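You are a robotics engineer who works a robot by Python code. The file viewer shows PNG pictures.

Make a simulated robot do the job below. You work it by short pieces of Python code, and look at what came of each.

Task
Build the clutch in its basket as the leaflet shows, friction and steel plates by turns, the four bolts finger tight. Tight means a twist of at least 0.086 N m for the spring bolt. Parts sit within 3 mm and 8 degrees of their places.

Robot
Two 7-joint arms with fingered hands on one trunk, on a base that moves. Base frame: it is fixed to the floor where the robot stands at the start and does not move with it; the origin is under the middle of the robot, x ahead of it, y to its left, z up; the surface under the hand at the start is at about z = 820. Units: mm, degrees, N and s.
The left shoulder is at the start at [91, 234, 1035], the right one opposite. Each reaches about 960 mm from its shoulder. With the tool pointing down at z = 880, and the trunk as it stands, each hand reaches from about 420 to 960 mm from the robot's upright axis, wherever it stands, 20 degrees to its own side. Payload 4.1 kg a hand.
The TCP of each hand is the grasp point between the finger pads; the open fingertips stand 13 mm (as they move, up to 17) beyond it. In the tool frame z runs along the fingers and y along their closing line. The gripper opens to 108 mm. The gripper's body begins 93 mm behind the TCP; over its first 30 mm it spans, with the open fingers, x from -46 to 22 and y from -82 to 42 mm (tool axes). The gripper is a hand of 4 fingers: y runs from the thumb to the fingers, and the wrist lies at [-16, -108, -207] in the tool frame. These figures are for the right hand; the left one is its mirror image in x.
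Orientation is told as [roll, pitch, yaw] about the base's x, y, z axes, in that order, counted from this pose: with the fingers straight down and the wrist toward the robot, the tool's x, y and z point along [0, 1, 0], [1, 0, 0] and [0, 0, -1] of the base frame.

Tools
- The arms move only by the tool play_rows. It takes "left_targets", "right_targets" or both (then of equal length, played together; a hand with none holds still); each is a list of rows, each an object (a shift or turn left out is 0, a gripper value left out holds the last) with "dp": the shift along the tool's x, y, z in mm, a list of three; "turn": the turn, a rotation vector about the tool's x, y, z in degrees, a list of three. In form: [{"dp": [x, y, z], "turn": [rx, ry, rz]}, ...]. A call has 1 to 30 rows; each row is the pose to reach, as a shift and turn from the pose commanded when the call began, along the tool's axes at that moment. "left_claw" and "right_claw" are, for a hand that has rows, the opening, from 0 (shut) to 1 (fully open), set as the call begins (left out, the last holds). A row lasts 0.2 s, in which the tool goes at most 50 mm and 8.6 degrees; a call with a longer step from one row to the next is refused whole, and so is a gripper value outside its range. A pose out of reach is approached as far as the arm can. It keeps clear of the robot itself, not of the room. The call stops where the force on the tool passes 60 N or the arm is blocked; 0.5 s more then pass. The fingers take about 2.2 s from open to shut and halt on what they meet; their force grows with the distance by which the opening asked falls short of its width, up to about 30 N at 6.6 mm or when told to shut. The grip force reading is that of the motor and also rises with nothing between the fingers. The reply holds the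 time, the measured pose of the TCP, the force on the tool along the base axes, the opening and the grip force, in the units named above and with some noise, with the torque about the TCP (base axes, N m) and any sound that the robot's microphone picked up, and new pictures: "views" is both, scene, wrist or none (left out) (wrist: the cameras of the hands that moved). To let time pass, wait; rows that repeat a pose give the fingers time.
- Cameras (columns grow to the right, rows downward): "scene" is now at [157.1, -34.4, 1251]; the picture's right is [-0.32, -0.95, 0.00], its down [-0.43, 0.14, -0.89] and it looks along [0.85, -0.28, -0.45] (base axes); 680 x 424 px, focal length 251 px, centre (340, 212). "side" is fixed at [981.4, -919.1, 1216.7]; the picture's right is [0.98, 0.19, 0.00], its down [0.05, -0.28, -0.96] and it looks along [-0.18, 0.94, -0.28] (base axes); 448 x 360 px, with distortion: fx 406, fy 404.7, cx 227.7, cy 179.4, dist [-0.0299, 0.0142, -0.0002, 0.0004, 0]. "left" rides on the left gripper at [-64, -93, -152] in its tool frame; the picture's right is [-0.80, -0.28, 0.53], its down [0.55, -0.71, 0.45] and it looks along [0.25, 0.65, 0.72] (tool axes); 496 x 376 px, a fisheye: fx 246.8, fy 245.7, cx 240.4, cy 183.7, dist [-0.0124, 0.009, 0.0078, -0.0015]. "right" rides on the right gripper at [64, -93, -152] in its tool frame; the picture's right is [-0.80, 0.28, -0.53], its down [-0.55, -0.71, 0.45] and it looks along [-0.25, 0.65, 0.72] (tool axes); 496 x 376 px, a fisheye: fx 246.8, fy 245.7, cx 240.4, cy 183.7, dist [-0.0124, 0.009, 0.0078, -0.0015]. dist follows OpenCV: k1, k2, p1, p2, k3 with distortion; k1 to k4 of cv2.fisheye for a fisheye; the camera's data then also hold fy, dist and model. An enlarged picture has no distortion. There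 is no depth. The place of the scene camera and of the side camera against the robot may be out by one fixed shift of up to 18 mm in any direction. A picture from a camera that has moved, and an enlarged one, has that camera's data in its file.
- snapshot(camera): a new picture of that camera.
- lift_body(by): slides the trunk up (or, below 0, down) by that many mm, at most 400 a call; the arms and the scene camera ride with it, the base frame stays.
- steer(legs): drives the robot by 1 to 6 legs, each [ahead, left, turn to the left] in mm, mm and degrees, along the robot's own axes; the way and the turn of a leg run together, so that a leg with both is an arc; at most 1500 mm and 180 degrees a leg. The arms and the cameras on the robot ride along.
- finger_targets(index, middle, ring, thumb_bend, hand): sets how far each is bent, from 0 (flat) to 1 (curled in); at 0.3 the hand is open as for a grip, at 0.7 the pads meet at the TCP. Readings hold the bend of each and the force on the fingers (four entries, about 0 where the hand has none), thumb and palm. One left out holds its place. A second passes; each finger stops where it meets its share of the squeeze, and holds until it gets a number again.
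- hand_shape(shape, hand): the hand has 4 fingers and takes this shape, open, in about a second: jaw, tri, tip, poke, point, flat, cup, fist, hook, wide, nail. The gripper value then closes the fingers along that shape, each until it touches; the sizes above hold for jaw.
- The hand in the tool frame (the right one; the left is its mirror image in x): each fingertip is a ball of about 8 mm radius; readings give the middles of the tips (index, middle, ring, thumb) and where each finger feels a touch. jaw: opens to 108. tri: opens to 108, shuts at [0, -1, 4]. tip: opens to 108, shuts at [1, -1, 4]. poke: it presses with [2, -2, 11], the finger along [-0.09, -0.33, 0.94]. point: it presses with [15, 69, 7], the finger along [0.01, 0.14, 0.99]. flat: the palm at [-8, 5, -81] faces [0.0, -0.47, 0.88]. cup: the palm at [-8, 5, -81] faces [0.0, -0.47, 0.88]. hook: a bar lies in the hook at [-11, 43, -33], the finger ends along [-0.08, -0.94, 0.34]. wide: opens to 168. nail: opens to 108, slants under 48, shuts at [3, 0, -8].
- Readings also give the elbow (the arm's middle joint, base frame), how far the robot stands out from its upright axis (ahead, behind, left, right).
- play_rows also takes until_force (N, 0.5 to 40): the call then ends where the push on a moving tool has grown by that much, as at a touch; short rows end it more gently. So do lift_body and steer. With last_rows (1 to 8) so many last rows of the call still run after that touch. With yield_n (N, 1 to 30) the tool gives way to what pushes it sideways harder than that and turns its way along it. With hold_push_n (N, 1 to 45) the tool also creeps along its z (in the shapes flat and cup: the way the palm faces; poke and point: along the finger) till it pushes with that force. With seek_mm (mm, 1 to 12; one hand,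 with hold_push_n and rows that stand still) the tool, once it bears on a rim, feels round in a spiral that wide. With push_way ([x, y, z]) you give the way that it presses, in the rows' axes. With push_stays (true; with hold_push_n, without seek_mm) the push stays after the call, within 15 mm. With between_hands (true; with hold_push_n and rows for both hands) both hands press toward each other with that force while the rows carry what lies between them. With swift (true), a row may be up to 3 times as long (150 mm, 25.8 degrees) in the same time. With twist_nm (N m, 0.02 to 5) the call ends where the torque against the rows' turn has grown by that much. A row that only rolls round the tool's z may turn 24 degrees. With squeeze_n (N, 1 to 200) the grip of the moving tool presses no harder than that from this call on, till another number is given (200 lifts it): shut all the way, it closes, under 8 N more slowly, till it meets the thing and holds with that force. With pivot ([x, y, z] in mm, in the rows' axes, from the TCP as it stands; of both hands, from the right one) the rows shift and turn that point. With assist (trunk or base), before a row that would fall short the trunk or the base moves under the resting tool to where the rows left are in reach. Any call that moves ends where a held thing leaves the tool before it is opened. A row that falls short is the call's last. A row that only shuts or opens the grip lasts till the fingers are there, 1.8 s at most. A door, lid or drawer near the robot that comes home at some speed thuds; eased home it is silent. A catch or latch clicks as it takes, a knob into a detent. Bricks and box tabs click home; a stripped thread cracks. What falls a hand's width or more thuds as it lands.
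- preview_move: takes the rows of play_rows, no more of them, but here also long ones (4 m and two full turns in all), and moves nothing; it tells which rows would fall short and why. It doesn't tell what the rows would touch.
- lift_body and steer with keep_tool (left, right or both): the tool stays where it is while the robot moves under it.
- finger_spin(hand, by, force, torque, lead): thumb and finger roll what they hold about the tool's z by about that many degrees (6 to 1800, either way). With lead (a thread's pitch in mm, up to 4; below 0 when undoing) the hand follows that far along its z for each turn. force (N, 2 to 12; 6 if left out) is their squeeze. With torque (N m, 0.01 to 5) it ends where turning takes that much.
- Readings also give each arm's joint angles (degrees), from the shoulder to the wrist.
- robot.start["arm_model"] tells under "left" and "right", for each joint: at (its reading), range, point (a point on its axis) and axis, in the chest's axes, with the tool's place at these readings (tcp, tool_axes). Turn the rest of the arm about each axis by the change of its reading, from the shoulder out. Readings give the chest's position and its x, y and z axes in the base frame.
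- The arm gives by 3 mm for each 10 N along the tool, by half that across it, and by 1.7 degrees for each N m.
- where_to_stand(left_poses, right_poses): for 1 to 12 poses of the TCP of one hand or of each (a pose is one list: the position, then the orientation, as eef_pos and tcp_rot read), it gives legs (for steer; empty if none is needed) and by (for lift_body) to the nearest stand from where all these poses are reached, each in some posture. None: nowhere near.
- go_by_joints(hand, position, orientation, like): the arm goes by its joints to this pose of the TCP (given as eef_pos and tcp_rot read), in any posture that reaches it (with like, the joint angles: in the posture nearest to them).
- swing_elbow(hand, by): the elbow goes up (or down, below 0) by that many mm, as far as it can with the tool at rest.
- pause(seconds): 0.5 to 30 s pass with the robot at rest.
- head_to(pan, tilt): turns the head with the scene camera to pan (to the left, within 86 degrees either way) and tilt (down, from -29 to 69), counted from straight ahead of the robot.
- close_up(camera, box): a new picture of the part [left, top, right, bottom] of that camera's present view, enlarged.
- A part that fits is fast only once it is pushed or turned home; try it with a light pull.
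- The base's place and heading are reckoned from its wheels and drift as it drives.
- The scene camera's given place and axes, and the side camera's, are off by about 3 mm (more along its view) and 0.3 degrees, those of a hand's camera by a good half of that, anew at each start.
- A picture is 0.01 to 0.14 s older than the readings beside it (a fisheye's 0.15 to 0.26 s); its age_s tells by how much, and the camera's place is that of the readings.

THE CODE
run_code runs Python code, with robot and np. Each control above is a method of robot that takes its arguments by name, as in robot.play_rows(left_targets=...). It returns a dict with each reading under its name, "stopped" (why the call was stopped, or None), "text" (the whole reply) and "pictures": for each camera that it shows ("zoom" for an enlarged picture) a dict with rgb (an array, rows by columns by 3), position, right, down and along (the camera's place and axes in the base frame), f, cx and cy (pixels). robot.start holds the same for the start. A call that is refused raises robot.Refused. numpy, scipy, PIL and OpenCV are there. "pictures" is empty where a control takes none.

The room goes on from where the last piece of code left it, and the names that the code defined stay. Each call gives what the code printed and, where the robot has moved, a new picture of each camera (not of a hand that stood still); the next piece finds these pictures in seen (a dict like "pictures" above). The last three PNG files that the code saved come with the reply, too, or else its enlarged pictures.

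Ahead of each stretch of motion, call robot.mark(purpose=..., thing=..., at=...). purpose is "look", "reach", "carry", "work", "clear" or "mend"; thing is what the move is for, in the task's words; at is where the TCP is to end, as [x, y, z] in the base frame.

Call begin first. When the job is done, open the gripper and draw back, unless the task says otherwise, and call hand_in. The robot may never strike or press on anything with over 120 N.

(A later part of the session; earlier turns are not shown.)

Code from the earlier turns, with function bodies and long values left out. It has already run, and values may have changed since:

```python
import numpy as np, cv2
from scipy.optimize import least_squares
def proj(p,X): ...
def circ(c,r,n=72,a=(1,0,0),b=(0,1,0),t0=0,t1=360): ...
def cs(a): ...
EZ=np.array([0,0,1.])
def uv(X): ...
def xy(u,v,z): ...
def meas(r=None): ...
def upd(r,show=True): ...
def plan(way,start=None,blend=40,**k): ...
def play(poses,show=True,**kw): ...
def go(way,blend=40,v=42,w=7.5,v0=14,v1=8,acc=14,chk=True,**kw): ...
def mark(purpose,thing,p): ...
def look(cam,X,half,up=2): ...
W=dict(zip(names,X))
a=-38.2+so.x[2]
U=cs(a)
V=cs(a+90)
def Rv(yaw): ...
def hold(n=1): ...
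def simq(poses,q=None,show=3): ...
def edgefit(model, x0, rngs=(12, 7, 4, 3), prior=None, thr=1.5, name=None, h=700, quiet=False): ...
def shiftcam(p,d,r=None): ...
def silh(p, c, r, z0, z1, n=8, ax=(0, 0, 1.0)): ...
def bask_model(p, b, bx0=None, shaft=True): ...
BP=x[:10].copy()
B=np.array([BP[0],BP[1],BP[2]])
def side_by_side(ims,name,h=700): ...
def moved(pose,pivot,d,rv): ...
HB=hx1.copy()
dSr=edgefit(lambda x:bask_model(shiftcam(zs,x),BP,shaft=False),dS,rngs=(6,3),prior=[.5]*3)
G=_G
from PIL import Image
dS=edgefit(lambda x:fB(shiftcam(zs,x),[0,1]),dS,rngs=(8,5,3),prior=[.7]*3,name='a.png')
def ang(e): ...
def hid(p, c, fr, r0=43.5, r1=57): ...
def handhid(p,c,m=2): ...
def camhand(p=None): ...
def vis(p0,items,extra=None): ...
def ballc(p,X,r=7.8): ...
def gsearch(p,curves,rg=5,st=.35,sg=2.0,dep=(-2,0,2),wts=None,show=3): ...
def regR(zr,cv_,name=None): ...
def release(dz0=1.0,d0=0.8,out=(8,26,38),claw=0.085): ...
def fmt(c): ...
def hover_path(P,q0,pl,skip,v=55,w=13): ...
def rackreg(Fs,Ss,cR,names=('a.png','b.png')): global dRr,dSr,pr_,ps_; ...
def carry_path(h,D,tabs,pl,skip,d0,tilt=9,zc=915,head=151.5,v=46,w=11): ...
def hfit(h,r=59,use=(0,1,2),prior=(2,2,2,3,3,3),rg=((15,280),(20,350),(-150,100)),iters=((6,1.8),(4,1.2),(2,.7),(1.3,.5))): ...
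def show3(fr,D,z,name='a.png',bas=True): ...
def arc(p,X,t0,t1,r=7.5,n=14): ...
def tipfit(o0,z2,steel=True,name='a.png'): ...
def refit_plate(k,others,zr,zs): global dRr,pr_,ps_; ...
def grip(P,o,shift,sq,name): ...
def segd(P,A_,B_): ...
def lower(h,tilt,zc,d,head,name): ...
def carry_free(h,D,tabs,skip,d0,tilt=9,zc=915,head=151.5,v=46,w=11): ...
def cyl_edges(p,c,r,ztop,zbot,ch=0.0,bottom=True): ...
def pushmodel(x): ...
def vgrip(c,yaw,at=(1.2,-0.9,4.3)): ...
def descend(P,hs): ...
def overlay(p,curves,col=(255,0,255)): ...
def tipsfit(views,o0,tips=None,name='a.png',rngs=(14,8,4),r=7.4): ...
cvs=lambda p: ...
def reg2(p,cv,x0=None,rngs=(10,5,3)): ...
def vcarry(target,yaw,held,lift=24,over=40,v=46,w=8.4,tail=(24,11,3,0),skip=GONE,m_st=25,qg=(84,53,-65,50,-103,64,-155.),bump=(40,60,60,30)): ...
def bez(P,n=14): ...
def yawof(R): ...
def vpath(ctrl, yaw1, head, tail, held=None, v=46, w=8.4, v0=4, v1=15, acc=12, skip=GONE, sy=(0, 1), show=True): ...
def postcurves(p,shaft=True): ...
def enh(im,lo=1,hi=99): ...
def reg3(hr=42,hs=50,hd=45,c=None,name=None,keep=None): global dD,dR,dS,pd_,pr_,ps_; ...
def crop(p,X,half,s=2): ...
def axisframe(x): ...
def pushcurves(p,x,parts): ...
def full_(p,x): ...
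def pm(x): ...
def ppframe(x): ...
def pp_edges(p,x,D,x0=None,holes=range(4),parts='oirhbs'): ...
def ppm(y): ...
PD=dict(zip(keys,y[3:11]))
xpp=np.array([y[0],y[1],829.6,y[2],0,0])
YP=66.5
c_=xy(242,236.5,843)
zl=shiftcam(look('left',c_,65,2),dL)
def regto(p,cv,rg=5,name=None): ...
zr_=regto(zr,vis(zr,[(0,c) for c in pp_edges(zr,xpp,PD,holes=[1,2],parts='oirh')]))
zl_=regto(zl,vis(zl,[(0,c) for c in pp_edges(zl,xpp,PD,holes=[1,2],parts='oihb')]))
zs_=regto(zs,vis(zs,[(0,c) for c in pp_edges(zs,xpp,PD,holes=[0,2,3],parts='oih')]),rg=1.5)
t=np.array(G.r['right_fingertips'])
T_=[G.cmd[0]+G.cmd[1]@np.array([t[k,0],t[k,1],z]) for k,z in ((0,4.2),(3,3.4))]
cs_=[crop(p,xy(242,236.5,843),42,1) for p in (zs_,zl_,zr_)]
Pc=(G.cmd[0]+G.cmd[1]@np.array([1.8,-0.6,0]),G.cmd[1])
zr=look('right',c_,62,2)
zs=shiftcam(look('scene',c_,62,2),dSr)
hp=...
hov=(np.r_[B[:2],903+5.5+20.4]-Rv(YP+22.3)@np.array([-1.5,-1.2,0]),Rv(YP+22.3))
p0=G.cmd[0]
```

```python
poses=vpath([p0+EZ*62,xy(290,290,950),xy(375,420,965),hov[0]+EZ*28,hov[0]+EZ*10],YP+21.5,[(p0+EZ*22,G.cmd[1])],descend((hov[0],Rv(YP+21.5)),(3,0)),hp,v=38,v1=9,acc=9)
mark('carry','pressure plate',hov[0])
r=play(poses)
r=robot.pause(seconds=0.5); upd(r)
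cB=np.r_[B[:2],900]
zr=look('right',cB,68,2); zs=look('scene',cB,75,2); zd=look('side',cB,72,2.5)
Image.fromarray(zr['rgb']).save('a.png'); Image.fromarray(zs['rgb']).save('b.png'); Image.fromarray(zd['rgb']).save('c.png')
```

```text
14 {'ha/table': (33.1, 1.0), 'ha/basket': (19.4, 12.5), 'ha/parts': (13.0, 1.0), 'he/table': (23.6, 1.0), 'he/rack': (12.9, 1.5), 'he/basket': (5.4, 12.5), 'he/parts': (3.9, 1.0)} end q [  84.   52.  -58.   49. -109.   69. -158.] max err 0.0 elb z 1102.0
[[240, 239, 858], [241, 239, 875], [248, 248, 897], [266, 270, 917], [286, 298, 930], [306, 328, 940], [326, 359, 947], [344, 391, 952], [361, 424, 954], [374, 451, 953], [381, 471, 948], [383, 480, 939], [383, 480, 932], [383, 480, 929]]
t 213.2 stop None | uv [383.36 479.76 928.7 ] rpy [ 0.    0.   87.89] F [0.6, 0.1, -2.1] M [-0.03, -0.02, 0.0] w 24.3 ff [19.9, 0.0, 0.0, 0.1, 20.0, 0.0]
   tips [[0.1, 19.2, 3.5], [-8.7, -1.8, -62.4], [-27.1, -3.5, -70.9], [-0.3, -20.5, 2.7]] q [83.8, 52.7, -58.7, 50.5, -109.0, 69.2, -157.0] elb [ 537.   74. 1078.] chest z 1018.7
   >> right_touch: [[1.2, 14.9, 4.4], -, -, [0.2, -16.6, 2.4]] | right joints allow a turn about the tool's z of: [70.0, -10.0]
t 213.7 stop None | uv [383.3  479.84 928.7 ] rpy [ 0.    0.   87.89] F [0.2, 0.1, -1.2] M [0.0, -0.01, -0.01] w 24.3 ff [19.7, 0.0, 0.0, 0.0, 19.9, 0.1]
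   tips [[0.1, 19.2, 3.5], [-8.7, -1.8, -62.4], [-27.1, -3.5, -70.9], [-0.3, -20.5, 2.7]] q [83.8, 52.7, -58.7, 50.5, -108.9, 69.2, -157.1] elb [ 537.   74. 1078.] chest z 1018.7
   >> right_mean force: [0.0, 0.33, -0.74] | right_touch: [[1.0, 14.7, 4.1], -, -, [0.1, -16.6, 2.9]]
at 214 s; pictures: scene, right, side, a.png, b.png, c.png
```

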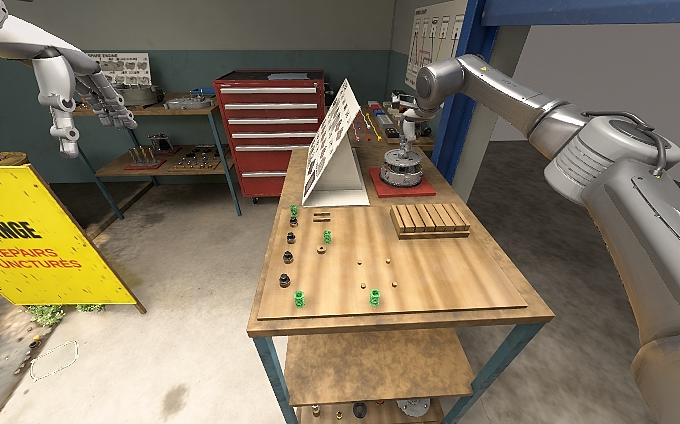

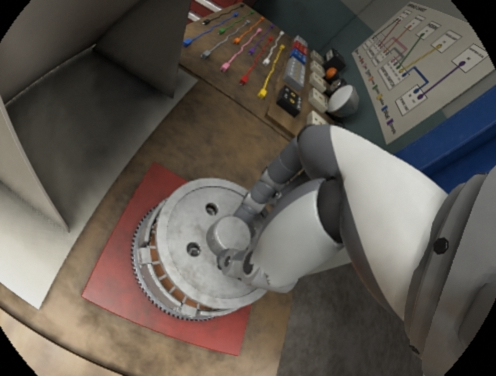

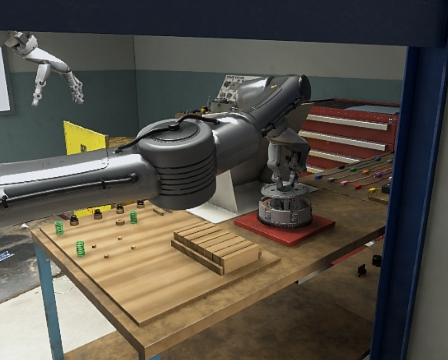

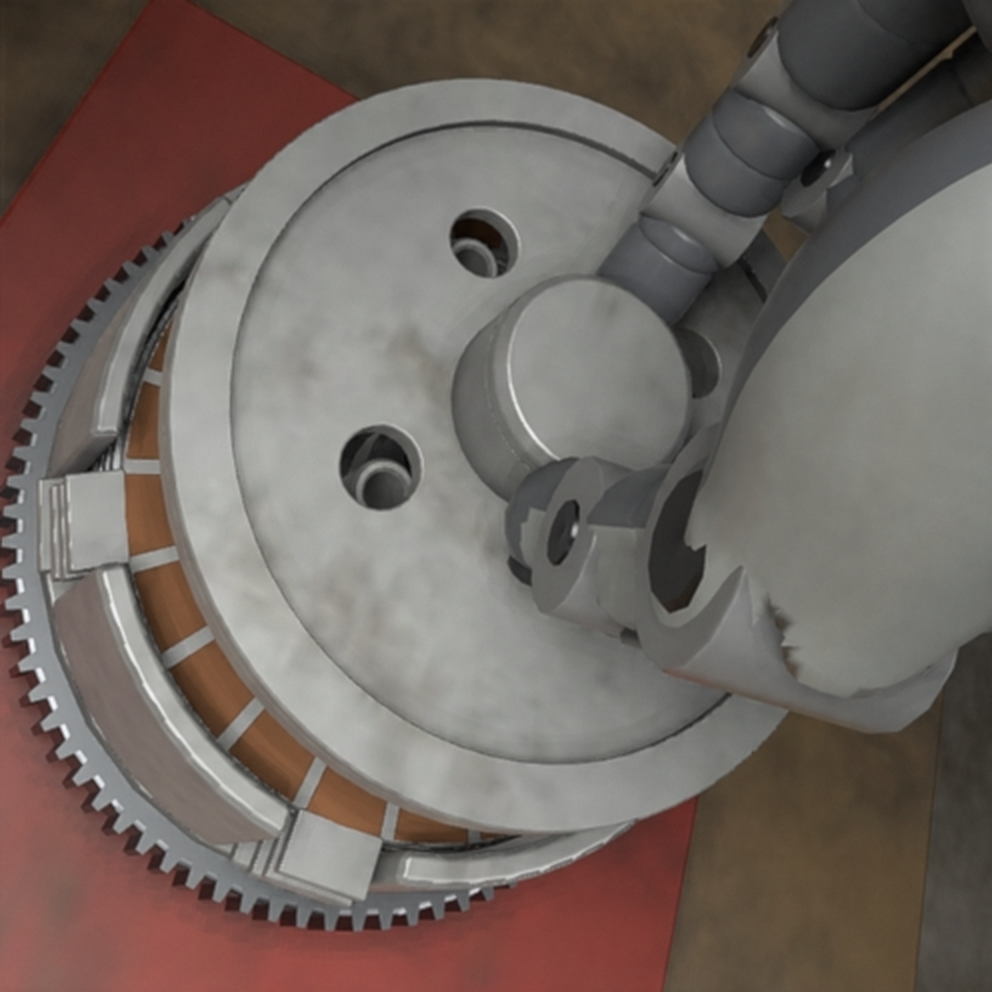

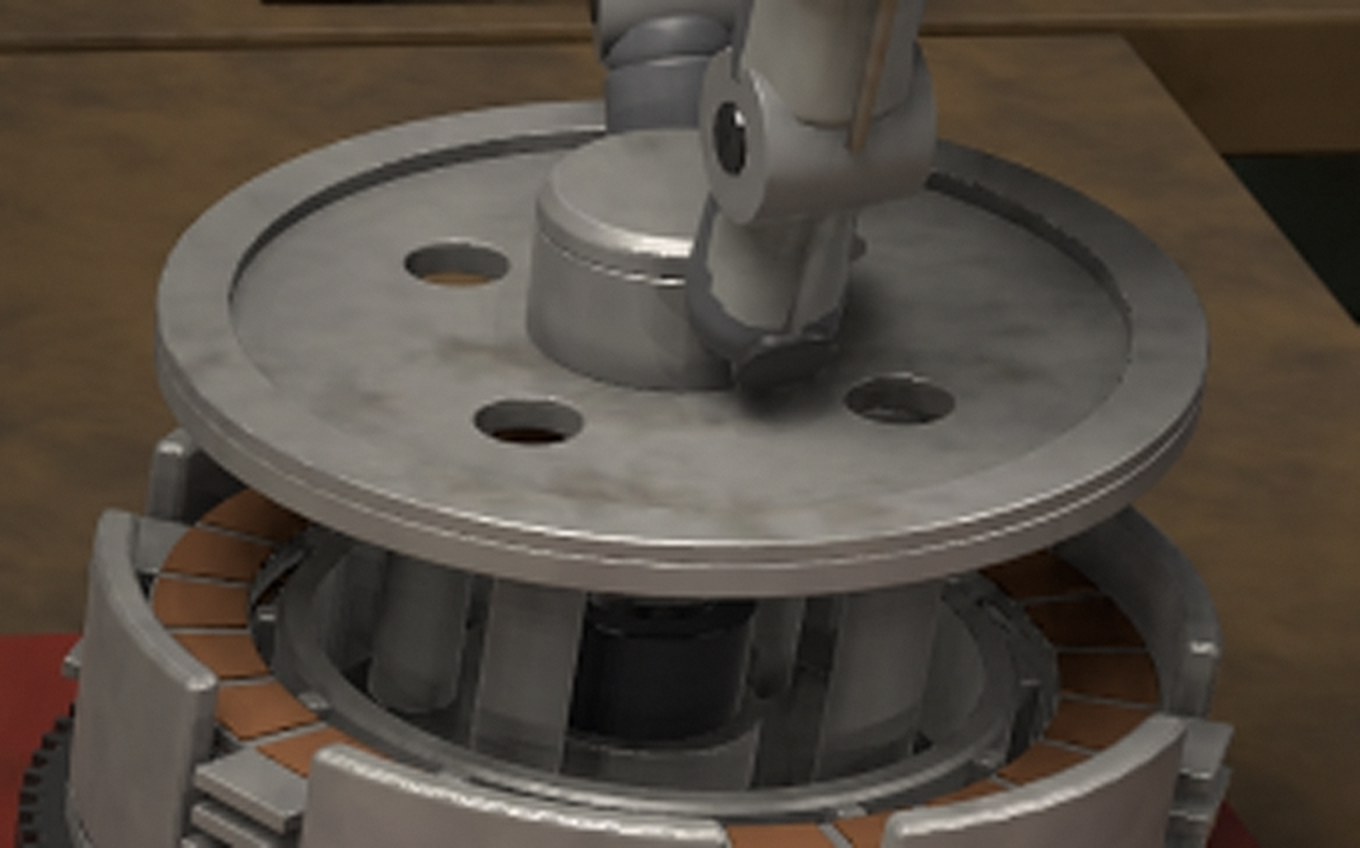

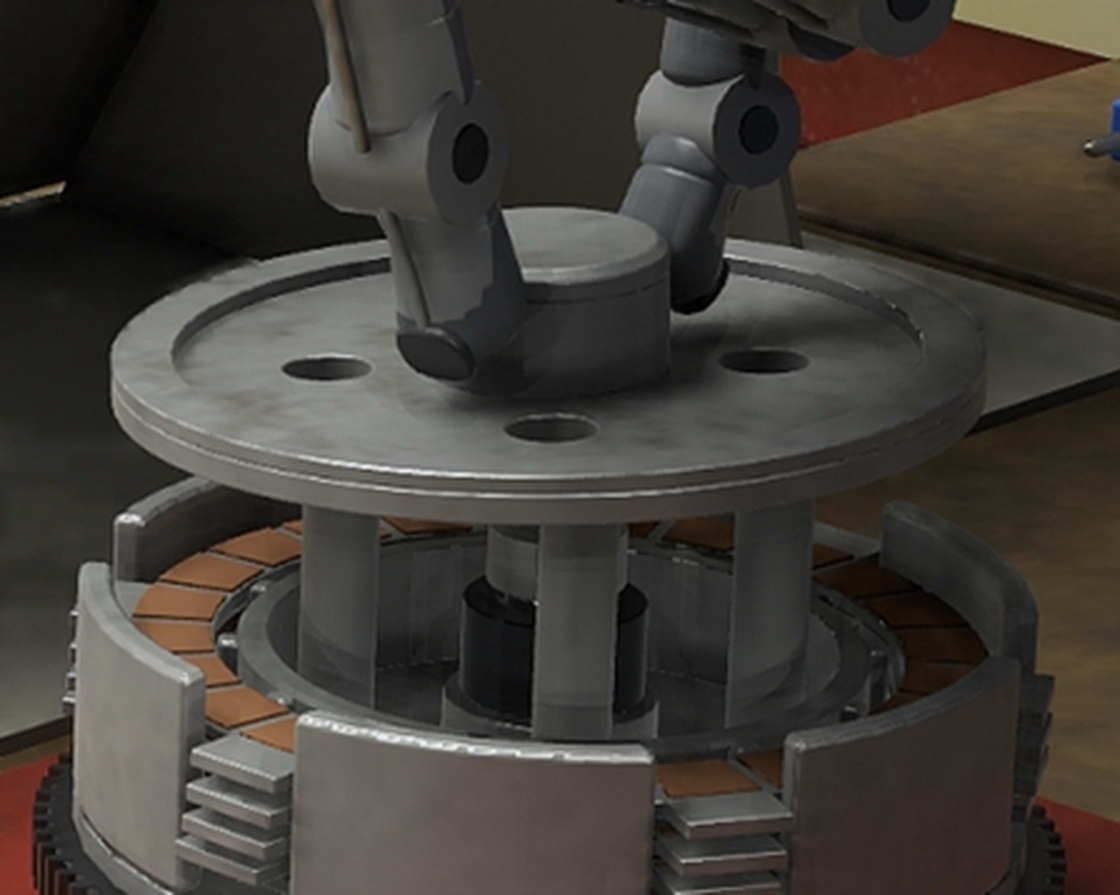

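```python
def dischid(x):
    c,e1,e2,n=ppframe(x)
    return lambda p,cv: hid(p,cv,(c,e1,e2,n),0,57.5)|hid(p,cv,(c+n*5.8,e1,e2,n),0,57.5)
def lowposts(p): return [(p,s) for k in range(4) for s in silh(p,np.r_[HB[:2],0]+28*cs(a+46.8+90*k),4.96,878,897,8)]
def ppfit(x0,name='a.png',rngs=(14,8,4,3),useR=True):
    global dS,dD
    ex=dischid(x0); cvs=[vis(p,bask_model(p,BP,shaft=False)+(lowposts(p) if x0[2]>895 else []),ex) for p in (zs,zd)]
    dS=edgefit(lambda x:[(shiftcam(zs,x),c) for c in cvs[0]],dS,rngs=(6,4,3),prior=[.5]*3,quiet=True); dD=edgefit(lambda x:[(shiftcam(zd,x),c) for c in cvs[1]],[0,0,0],rngs=(6,4,3),prior=[.5]*3,quiet=True)
    ps,pd=shiftcam(zs,dS),shiftcam(zd,dD); print('dS',dS.round(2),'dD',dD.round(2))
    spec=[(ps,dict(holes=[1,2,3],parts='orihbs')),(pd,dict(holes=[0,2,3],parts='orihbs'))]
    masks=[[not handhid(p,c,0).any() for c in pp_edges(p,x0,PD,x0,**k)] for p,k in spec]
    x=edgefit(lambda x:[(p,c) for (p,k),m in zip(spec,masks) for c,ok in zip(pp_edges(p,x,PD,x0,**k),m) if ok],x0,rngs=rngs,name=name)
    print('offset from the hub: U %.2f V %.2f, yaw %.2f, tilt %.2f %.2f, z %.1f'%(x[0]-uv(HB[:3])[0],x[1]-uv(HB[:3])[1],x[3]-46.8,x[4],x[5],x[2])); return x
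print(uv(HB[:3]))
x1=ppfit(np.array([384.4,478.5,908.5,46,0,0]))
```

```text
[384.37 478.71 856.29]
dS [ 0.45  0.07 -0.8 ] dD [-0.15  0.07 -0.13]
fit [384.96 479.36 908.02  48.44  -1.03   0.53] med 0.92 n 232
offset from the hub: U 0.59 V 0.65, yaw 1.64, tilt -1.03 0.53, z 908.0
at 214 s; pictures: a.png
```

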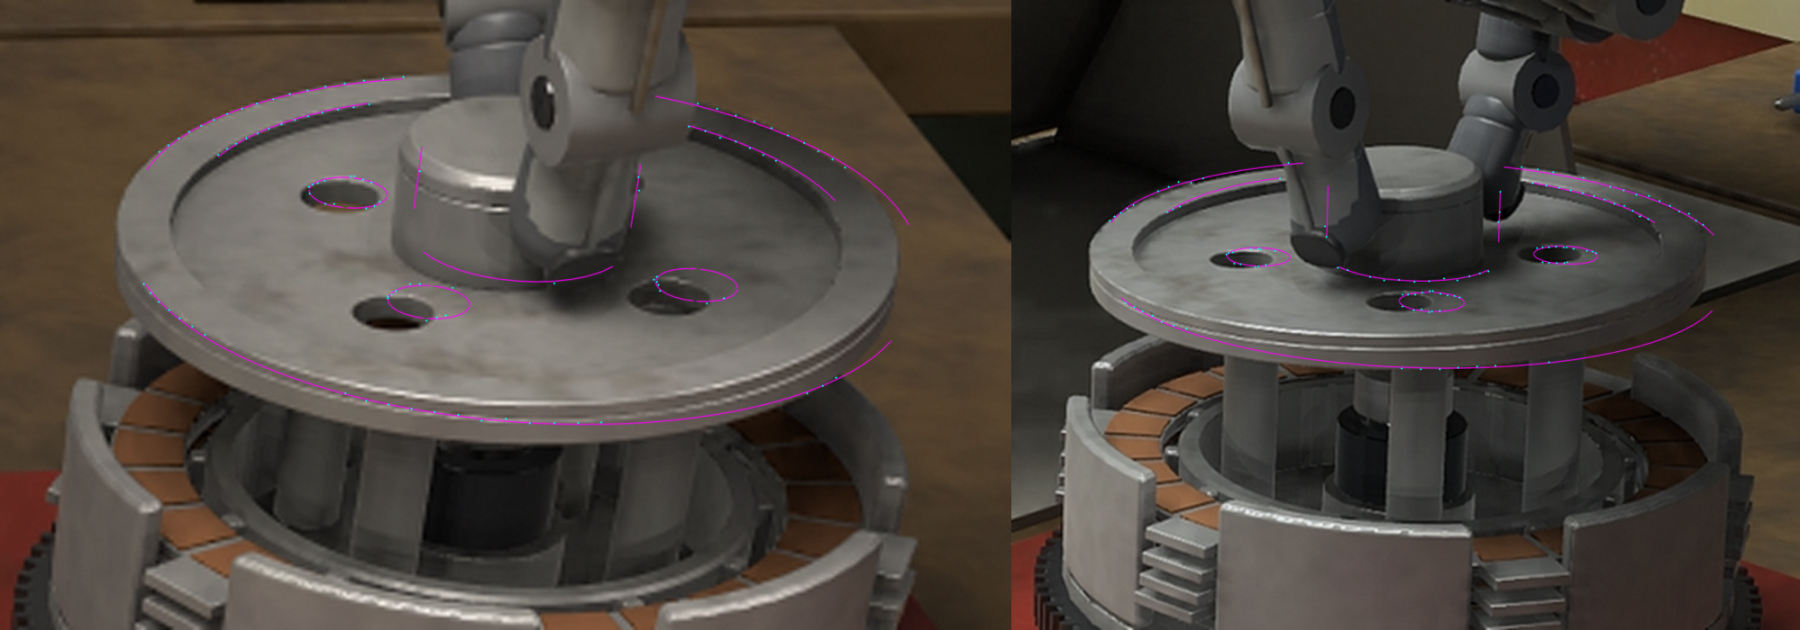

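```python
ps,pd=shiftcam(zs,dS),shiftcam(zd,dD)
def holes(x):
    c,e1,e2,n=ppframe(x); return np.array([c+n*PD['t']+28*(np.cos(k*np.pi/2)*e1+np.sin(k*np.pi/2)*e2) for k in range(4)])
f=lambda x:np.r_[(proj(ps,holes(x)[[1,2,3]])-[[457,263],[528,422],[900,399]]).ravel(),(proj(pd,holes(x)[[2,3,0]])-[[326,368],[552,428],[764,362]]).ravel()]
so=least_squares(f,[384,478,908,46,0,0]); print(so.x.round(2),so.fun.round(1))
x1=ppfit(so.x,rngs=(6,4,3))
```

```text
[382.13 478.16 907.44  43.02  -3.08  -0.74] [-0.7  1.   0.5 -1.3  0.2  1.2  0.6  0.4 -0.9 -0.2  0.7 -1.2]
dS [ 0.53  0.07 -0.82] dD [-0.15  0.07 -0.12]
fit [382.2  478.01 907.41  43.11  -2.93  -0.97] med 0.74 n 429
offset from the hub: U -2.17 V -0.70, yaw -3.69, tilt -2.93 -0.97, z 907.4
at 214 s; pictures: a.png
```

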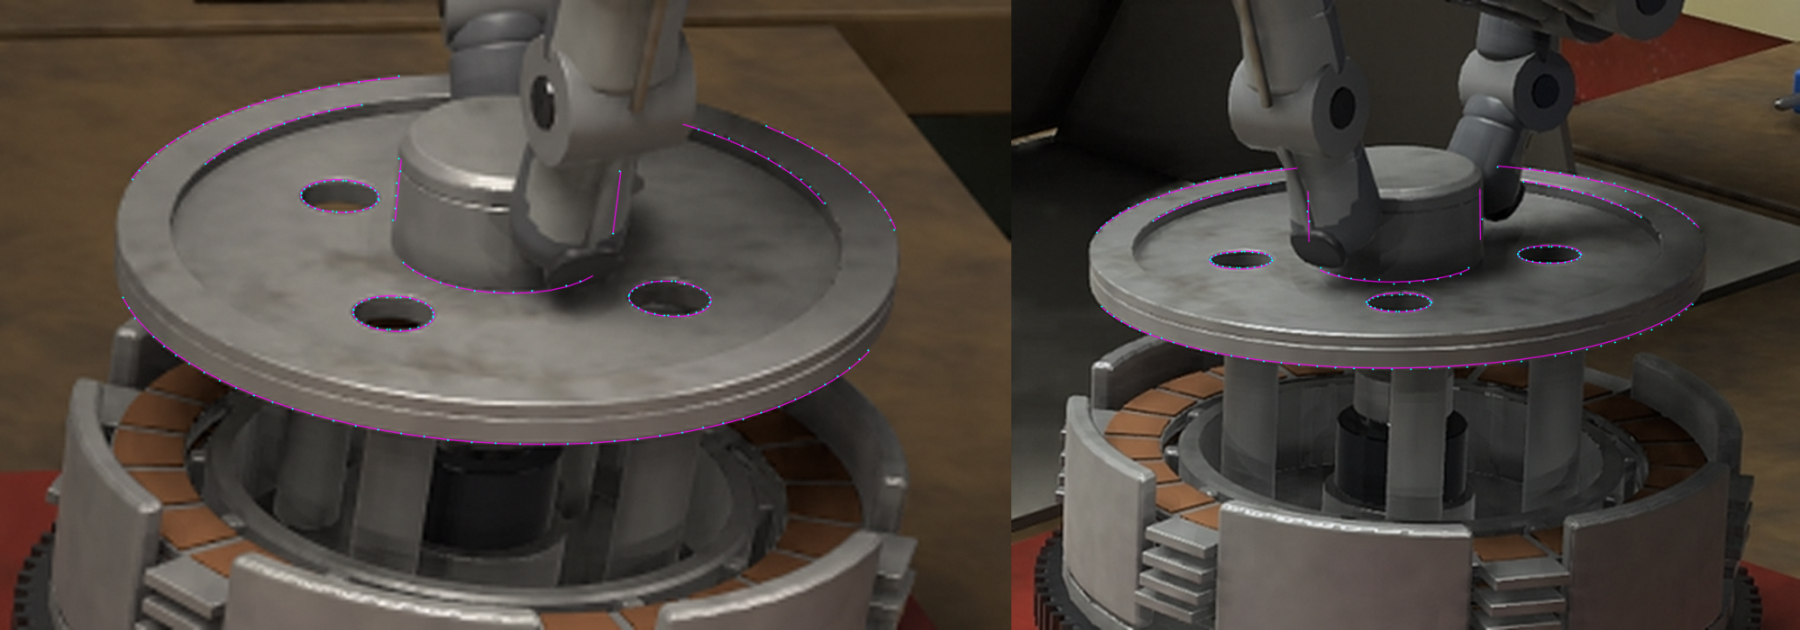

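```python
import inspect
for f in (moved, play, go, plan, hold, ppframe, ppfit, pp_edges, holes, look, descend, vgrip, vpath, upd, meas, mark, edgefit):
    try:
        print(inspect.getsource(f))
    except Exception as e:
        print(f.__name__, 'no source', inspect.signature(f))
print(x1, G.cmd, uv(G.cmd[0]), HB, B)
```

```text
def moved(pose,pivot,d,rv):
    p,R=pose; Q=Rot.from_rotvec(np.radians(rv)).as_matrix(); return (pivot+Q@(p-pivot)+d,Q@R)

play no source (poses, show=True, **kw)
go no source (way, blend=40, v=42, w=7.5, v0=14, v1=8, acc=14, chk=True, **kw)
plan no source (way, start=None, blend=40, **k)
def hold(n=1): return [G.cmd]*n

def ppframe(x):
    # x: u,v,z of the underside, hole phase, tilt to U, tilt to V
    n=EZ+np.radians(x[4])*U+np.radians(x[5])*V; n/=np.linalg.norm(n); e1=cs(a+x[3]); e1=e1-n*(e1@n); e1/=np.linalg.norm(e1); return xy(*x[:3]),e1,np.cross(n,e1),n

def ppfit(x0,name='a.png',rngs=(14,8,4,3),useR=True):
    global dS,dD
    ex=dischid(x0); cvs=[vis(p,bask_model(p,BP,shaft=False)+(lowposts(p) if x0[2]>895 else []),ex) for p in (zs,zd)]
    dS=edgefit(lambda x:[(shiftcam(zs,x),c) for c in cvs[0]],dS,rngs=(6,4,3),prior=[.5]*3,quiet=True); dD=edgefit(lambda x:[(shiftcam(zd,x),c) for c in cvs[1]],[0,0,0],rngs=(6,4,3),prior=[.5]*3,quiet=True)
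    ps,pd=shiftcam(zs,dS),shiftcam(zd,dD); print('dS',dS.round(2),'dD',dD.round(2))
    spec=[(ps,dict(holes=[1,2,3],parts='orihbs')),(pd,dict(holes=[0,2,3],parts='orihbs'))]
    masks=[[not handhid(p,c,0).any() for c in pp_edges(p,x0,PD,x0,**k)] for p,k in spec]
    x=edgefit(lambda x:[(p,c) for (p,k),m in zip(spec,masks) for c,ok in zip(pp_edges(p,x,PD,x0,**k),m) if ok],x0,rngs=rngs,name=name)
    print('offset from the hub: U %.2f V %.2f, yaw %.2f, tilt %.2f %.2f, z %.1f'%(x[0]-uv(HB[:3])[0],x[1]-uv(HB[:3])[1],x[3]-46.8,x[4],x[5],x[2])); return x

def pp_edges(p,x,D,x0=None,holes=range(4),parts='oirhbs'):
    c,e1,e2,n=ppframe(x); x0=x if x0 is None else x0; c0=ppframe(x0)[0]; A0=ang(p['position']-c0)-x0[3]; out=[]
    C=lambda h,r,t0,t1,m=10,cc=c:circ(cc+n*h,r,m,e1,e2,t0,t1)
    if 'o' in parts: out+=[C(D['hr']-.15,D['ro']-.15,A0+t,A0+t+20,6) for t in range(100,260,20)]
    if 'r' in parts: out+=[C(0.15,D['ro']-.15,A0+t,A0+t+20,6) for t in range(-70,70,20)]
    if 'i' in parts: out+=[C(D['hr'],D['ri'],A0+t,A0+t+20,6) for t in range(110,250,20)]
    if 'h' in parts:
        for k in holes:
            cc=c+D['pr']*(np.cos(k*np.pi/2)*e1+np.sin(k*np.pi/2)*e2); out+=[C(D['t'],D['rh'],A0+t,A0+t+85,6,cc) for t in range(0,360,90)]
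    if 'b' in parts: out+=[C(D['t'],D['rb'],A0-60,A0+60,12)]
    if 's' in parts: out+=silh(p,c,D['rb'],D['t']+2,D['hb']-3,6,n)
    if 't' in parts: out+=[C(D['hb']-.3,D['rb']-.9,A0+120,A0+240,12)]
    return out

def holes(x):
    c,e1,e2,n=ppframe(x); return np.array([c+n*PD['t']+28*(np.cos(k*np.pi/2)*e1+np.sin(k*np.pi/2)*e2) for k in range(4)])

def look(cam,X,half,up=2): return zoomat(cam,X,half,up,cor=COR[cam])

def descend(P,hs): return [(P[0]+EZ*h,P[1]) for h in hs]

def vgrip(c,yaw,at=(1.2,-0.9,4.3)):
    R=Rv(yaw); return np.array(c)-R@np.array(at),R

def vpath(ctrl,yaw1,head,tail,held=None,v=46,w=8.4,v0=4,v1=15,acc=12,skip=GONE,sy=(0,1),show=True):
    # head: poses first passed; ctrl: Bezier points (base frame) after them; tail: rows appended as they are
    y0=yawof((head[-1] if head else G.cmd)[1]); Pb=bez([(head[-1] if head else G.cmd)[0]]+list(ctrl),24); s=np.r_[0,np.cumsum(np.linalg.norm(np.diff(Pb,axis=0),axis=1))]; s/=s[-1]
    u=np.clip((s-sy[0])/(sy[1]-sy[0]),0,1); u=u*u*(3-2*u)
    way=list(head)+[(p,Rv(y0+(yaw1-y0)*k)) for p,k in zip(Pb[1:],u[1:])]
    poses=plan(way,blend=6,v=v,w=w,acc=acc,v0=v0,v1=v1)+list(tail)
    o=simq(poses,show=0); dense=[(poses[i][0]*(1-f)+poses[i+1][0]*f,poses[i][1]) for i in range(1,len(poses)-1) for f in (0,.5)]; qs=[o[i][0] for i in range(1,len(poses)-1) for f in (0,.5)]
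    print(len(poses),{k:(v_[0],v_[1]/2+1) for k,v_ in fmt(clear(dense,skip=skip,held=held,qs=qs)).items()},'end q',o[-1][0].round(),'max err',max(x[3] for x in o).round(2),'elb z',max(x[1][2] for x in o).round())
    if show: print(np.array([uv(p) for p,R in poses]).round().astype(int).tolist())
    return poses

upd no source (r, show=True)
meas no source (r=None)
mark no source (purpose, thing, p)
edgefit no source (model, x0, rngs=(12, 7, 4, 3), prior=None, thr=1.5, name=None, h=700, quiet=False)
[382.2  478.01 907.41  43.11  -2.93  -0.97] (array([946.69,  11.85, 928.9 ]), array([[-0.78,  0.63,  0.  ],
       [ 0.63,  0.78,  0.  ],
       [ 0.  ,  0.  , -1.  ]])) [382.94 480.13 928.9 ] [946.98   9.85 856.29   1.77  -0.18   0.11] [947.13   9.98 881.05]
at 214 s; pictures: none, as the robot has not moved
```

```python
c1=xy(*x1[:3]); hbu=uv(HB[:3])
d=(hbu[0]-x1[0])*U+(hbu[1]-x1[1])*V-EZ*1.9
rv=2.93*V-0.97*U+3.69*EZ
P0=G.cmd
rows=[moved(P0,c1,d*f,rv*f) for f in (.35,.75,1)]
print([ (o[0].round()) for o in simq(rows,show=0)][-1])
r=play(rows)
r=robot.pause(seconds=0.5); upd(r)
cB=np.array([B[0],B[1],900.])
zs=look('scene',cB,75,2); zd=look('side',cB,72,2.5)
x2=ppfit(np.array([hbu[0],hbu[1],905.5,46.8,0,0]),rngs=(6,4,3))
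print(x2)
```

```text
[  82.   52.  -56.   46. -104.   68. -165.]
t 214.8 stop None | uv [386.29 480.84 926.5 ] rpy [ 2.9   1.2  91.69] F [0.3, -0.4, -0.5] M [0.01, -0.03, 0.03] w 24.3 ff [19.8, 0.0, 0.1, 0.0, 19.9, 0.0]
   tips [[0.1, 19.2, 3.5], [-8.7, -1.8, -62.4], [-27.1, -3.5, -70.9], [-0.3, -20.5, 2.7]] q [82.3, 52.5, -56.2, 47.3, -104.3, 68.2, -164.3] elb [ 535.   69. 1068.] chest z 1018.7
   >> right_touch: [[1.2, 15.1, 4.3], -, -, [0.0, -16.5, 3.3]] | right joints allow a turn about the tool's z of: [70.0, 0.0]
t 215.3 stop None | uv [386.28 480.7  926.5 ] rpy [ 2.9   1.2  91.69] F [0.1, 0.1, -1.9] M [-0.01, 0.05, -0.01] w 24.3 ff [19.8, 0.0, 0.1, 0.0, 19.9, 0.1]
   tips [[0.1, 19.2, 3.5], [-8.7, -1.8, -62.4], [-27.1, -3.5, -70.9], [-0.3, -20.5, 2.7]] q [82.3, 52.5, -56.2, 47.3, -104.3, 68.2, -164.2] elb [ 536.   69. 1072.] chest z 1018.7
   >> right_mean force: [-0.43, 0.17, -1.55] | right_touch: [[1.4, 14.7, 3.8], -, -, [0.2, -15.6, 2.9]]
dS [ 0.65  0.17 -0.67] dD [-0.17  0.08 -0.12]
fit [384.26 478.44 905.84  46.96  -0.14   0.01] med 0.72 n 426
offset from the hub: U -0.11 V -0.26, yaw 0.16, tilt -0.14 0.01, z 905.8
[384.26 478.44 905.84  46.96  -0.14   0.01]
at 215 s; pictures: scene, right, side, a.png
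```

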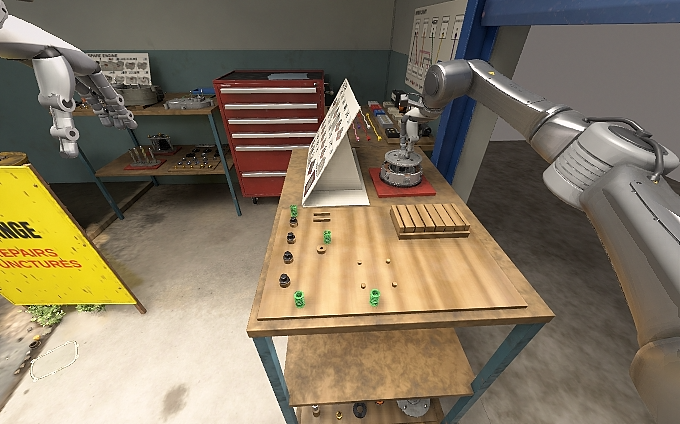

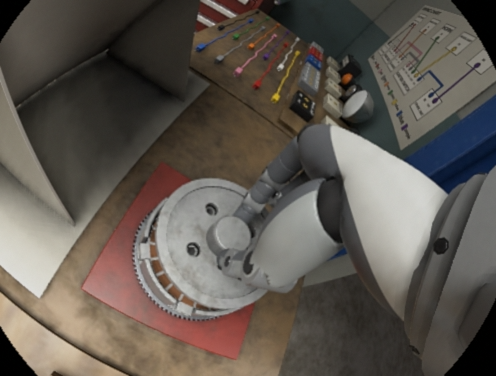

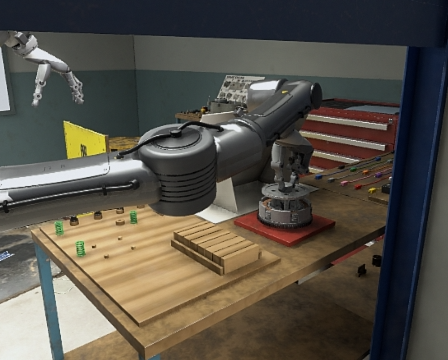

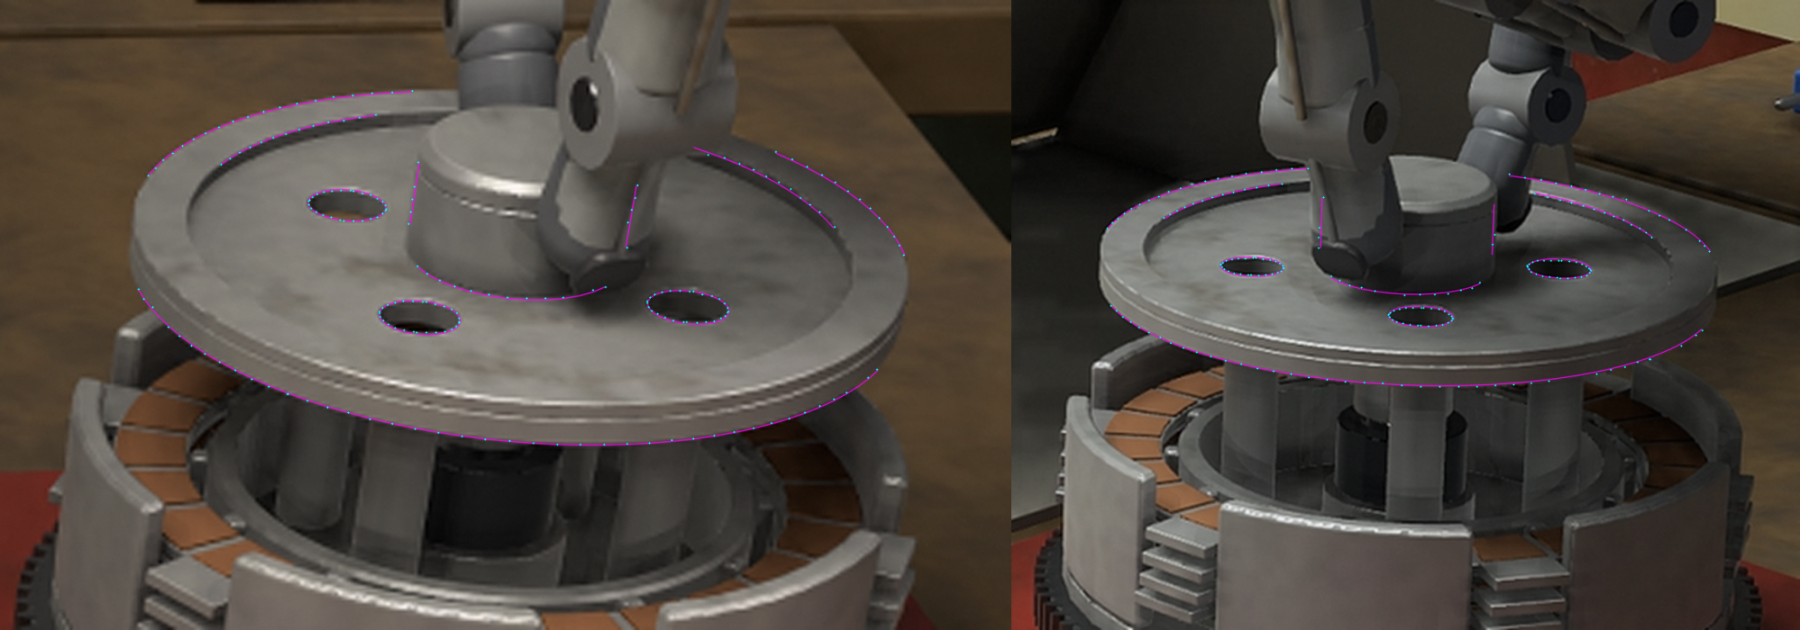

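```python
P=(G.cmd[0]+0.11*U+0.26*V,G.cmd[1]); Ppp=P
mark('carry','pressure plate',P[0]-EZ*32.4)
r=play(descend(P,(-1.5,-3.5,-6,-10,-15,-20,-25,-28.5,-31,-32.5,-34)),until_force=4)
print(uv(G.cmd[0]), r['stopped'])
zs=look('scene',cB-EZ*12,75,2); zd=look('side',cB-EZ*12,72,2.5)
side_by_side([zs['rgb'],zd['rgb']],'a.png',700)
```

```text
!! off 1.9
t 218.3 stop stopped in row 11 (right hand): the force on the tool changed by as much as was asked; the commanded pose now lies on the row's line, as far along as the tool got | uv [385.77 481.2  894.7 ] rpy [ 2.9   1.3  91.69] F [0.4, -0.2, -1.0] M [0.0, -0.01, 0.01] w 24.8 ff [20.8, 0.0, 0.0, 0.0, 21.0, 0.1]
   tips [[0.1, 19.2, 3.5], [-8.7, -1.8, -62.4], [-27.1, -3.5, -70.9], [-1.5, -20.5, 3.1]] q [79.6, 52.4, -56.7, 48.8, -104.7, 65.7, -163.1] elb [ 543.   69. 1053.] chest z 1018.7
   >> right_touch: [[0.9, 15.6, 4.2], -, -, [0.6, -16.2, 3.3]] | right joints allow a turn about the tool's z of: [70.0, 0.0] | stopped in row 11 (right hand): the force on the tool changed by as much as was asked; the commanded pose now lies on the row's line, as far along as the tool got
[385.77 481.2  894.7 ] stopped in row 11 (right hand): the force on the tool changed by as much as was asked; the commanded pose now lies on the row's line, as far along as the tool got
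at 218 s; pictures: scene, right, side, a.png
```

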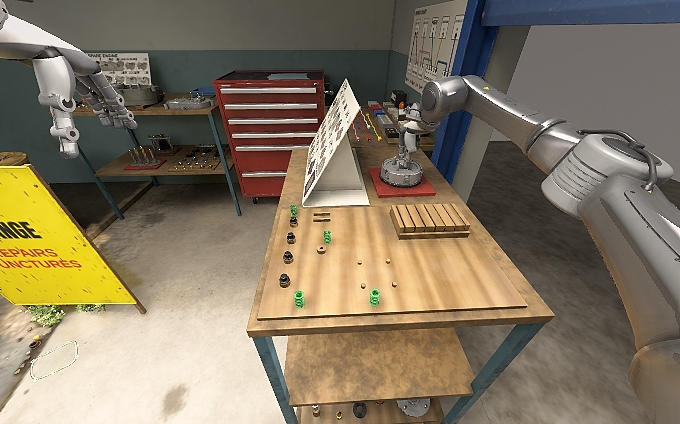

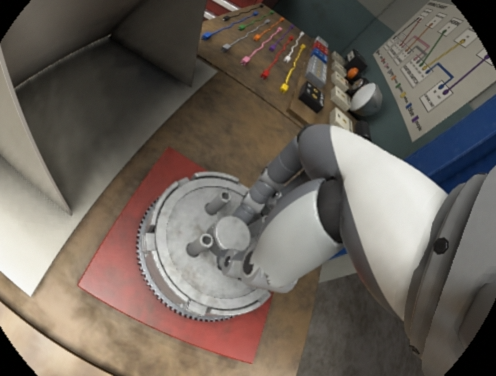

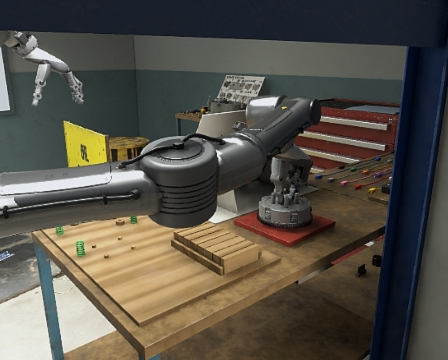

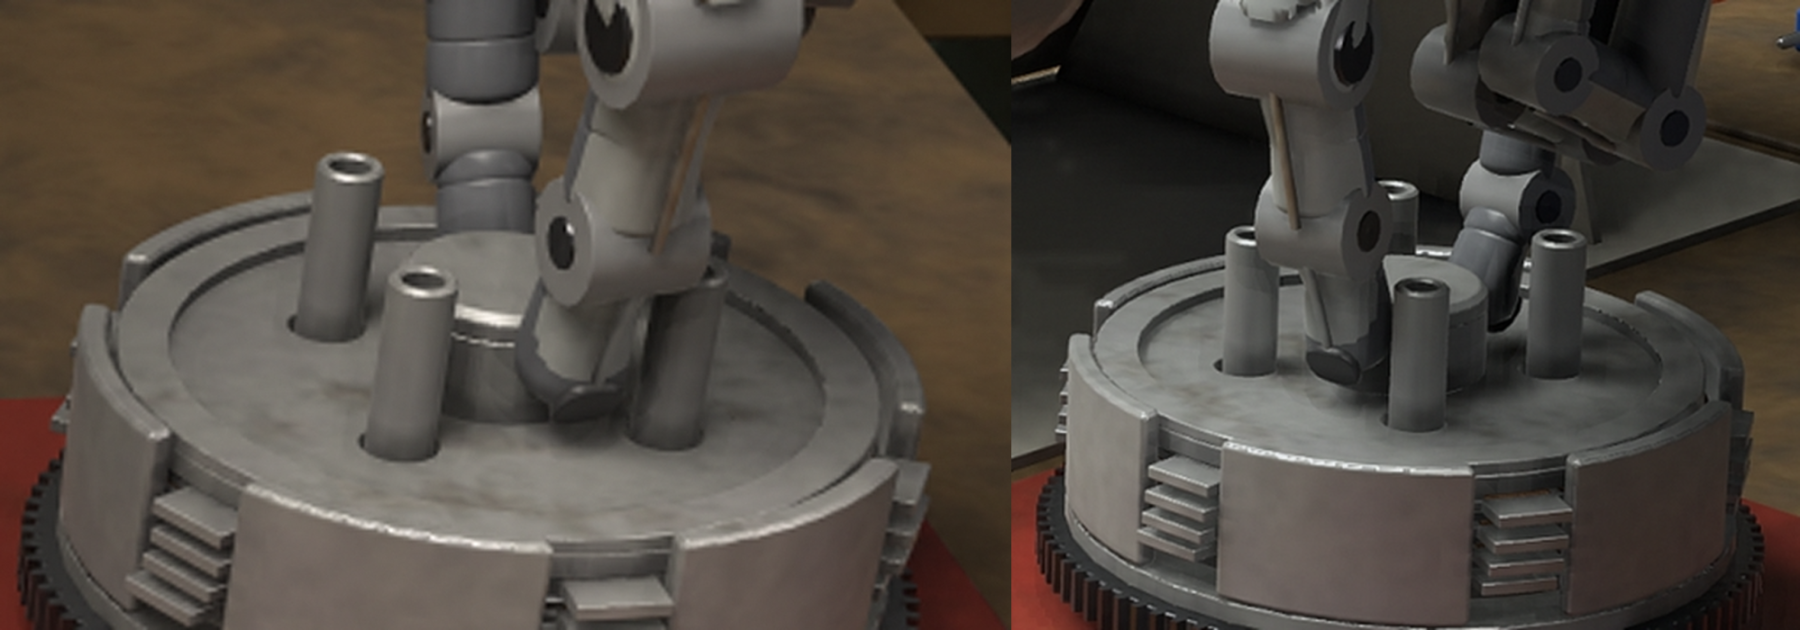

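```python
x0=np.array([hbu[0],hbu[1],874.0,46.8,0,0])
ps=shiftcam(zs,dS); pd=shiftcam(zd,dD)
spec=[(ps,dict(holes=[],parts='oi')),(pd,dict(holes=[],parts='oi'))]
def mdl(x):
    out=[]
    for p,k in spec:
        c,e1,e2,n=ppframe(x); A0=ang(p['position']-c)-46.8
        out+=[(p,circ(c+n*PD['hr'],PD['ri'],6,e1,e2,A0+t,A0+t+20)) for t in list(range(-120,120,20))]
    return out
x3=edgefit(mdl,x0,rngs=(6,4,3),name='a.png',prior=[.1,.1,.1,5,.1,.1])
print(x3)
print(W.keys())
for k in ('sprL','sprM','sprN','sprF','b1','b2','b3','b4'): print(k,np.round(uv(np.array(W[k])[:3]),1))
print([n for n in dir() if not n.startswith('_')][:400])
```

```text
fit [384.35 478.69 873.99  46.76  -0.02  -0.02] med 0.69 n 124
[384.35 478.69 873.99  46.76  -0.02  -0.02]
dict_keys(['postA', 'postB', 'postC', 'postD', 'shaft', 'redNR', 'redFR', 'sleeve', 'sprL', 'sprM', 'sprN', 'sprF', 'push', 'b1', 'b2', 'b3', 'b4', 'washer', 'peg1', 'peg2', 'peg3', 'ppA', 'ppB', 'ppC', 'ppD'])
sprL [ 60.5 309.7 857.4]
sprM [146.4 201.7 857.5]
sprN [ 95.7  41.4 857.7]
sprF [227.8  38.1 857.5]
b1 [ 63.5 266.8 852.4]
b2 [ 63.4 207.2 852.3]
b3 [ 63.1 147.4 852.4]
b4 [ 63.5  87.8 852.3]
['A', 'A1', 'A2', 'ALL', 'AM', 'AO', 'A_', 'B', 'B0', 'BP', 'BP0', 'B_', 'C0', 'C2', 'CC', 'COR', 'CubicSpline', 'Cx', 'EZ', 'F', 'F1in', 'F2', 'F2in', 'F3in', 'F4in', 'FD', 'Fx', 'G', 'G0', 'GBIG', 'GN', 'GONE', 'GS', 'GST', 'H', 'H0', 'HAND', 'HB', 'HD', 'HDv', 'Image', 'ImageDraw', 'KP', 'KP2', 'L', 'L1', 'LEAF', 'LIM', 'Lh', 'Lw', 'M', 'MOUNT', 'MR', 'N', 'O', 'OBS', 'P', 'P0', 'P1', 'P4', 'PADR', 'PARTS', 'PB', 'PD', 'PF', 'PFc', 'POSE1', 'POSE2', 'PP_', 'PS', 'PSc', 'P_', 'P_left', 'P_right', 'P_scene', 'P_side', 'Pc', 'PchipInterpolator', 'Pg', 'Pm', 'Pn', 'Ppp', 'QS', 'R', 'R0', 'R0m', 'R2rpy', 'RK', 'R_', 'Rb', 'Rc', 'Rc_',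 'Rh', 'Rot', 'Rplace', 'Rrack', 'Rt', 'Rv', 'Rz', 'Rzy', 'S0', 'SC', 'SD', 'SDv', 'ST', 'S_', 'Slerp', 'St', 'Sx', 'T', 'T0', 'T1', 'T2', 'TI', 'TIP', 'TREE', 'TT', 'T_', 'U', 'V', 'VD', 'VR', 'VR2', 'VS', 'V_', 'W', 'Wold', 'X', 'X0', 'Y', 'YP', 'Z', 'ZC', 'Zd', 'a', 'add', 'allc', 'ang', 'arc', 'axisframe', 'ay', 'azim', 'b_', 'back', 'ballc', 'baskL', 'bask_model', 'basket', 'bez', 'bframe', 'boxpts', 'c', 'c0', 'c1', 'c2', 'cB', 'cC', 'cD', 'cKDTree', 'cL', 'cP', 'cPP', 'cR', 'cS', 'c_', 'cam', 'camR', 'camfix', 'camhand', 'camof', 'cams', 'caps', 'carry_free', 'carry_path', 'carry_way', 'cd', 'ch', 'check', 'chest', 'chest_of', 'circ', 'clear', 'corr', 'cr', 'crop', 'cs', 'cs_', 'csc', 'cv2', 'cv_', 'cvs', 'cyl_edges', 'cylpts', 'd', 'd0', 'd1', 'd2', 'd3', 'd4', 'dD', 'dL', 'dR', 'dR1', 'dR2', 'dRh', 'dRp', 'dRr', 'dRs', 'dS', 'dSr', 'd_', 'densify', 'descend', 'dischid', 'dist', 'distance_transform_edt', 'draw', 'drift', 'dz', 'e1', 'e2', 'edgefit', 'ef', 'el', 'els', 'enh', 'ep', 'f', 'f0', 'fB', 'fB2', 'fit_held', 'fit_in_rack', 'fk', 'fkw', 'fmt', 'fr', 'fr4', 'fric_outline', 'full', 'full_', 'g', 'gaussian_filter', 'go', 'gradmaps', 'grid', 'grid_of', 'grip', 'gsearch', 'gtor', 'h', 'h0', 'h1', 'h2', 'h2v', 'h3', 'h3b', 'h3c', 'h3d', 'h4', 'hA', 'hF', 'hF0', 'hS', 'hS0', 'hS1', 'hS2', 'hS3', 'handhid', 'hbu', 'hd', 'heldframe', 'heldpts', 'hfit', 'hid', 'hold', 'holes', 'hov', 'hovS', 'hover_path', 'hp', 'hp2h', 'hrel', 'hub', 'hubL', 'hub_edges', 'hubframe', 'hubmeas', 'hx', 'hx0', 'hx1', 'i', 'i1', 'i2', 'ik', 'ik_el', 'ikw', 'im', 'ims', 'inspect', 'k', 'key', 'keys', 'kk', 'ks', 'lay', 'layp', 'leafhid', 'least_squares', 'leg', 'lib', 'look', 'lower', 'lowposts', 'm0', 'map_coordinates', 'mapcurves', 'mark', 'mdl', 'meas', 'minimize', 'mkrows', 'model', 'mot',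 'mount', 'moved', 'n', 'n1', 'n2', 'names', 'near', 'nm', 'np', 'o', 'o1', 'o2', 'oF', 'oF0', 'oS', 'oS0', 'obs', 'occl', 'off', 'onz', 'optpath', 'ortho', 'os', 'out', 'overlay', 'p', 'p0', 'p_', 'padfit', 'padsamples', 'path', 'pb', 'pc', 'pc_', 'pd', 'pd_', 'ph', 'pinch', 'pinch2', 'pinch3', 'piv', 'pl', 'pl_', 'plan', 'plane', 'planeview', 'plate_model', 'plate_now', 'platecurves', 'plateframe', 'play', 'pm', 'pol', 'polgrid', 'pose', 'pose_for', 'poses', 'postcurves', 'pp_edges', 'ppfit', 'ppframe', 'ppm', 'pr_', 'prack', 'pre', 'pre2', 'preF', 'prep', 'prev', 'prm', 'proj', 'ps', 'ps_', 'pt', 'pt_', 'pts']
at 218 s; pictures: a.png
```

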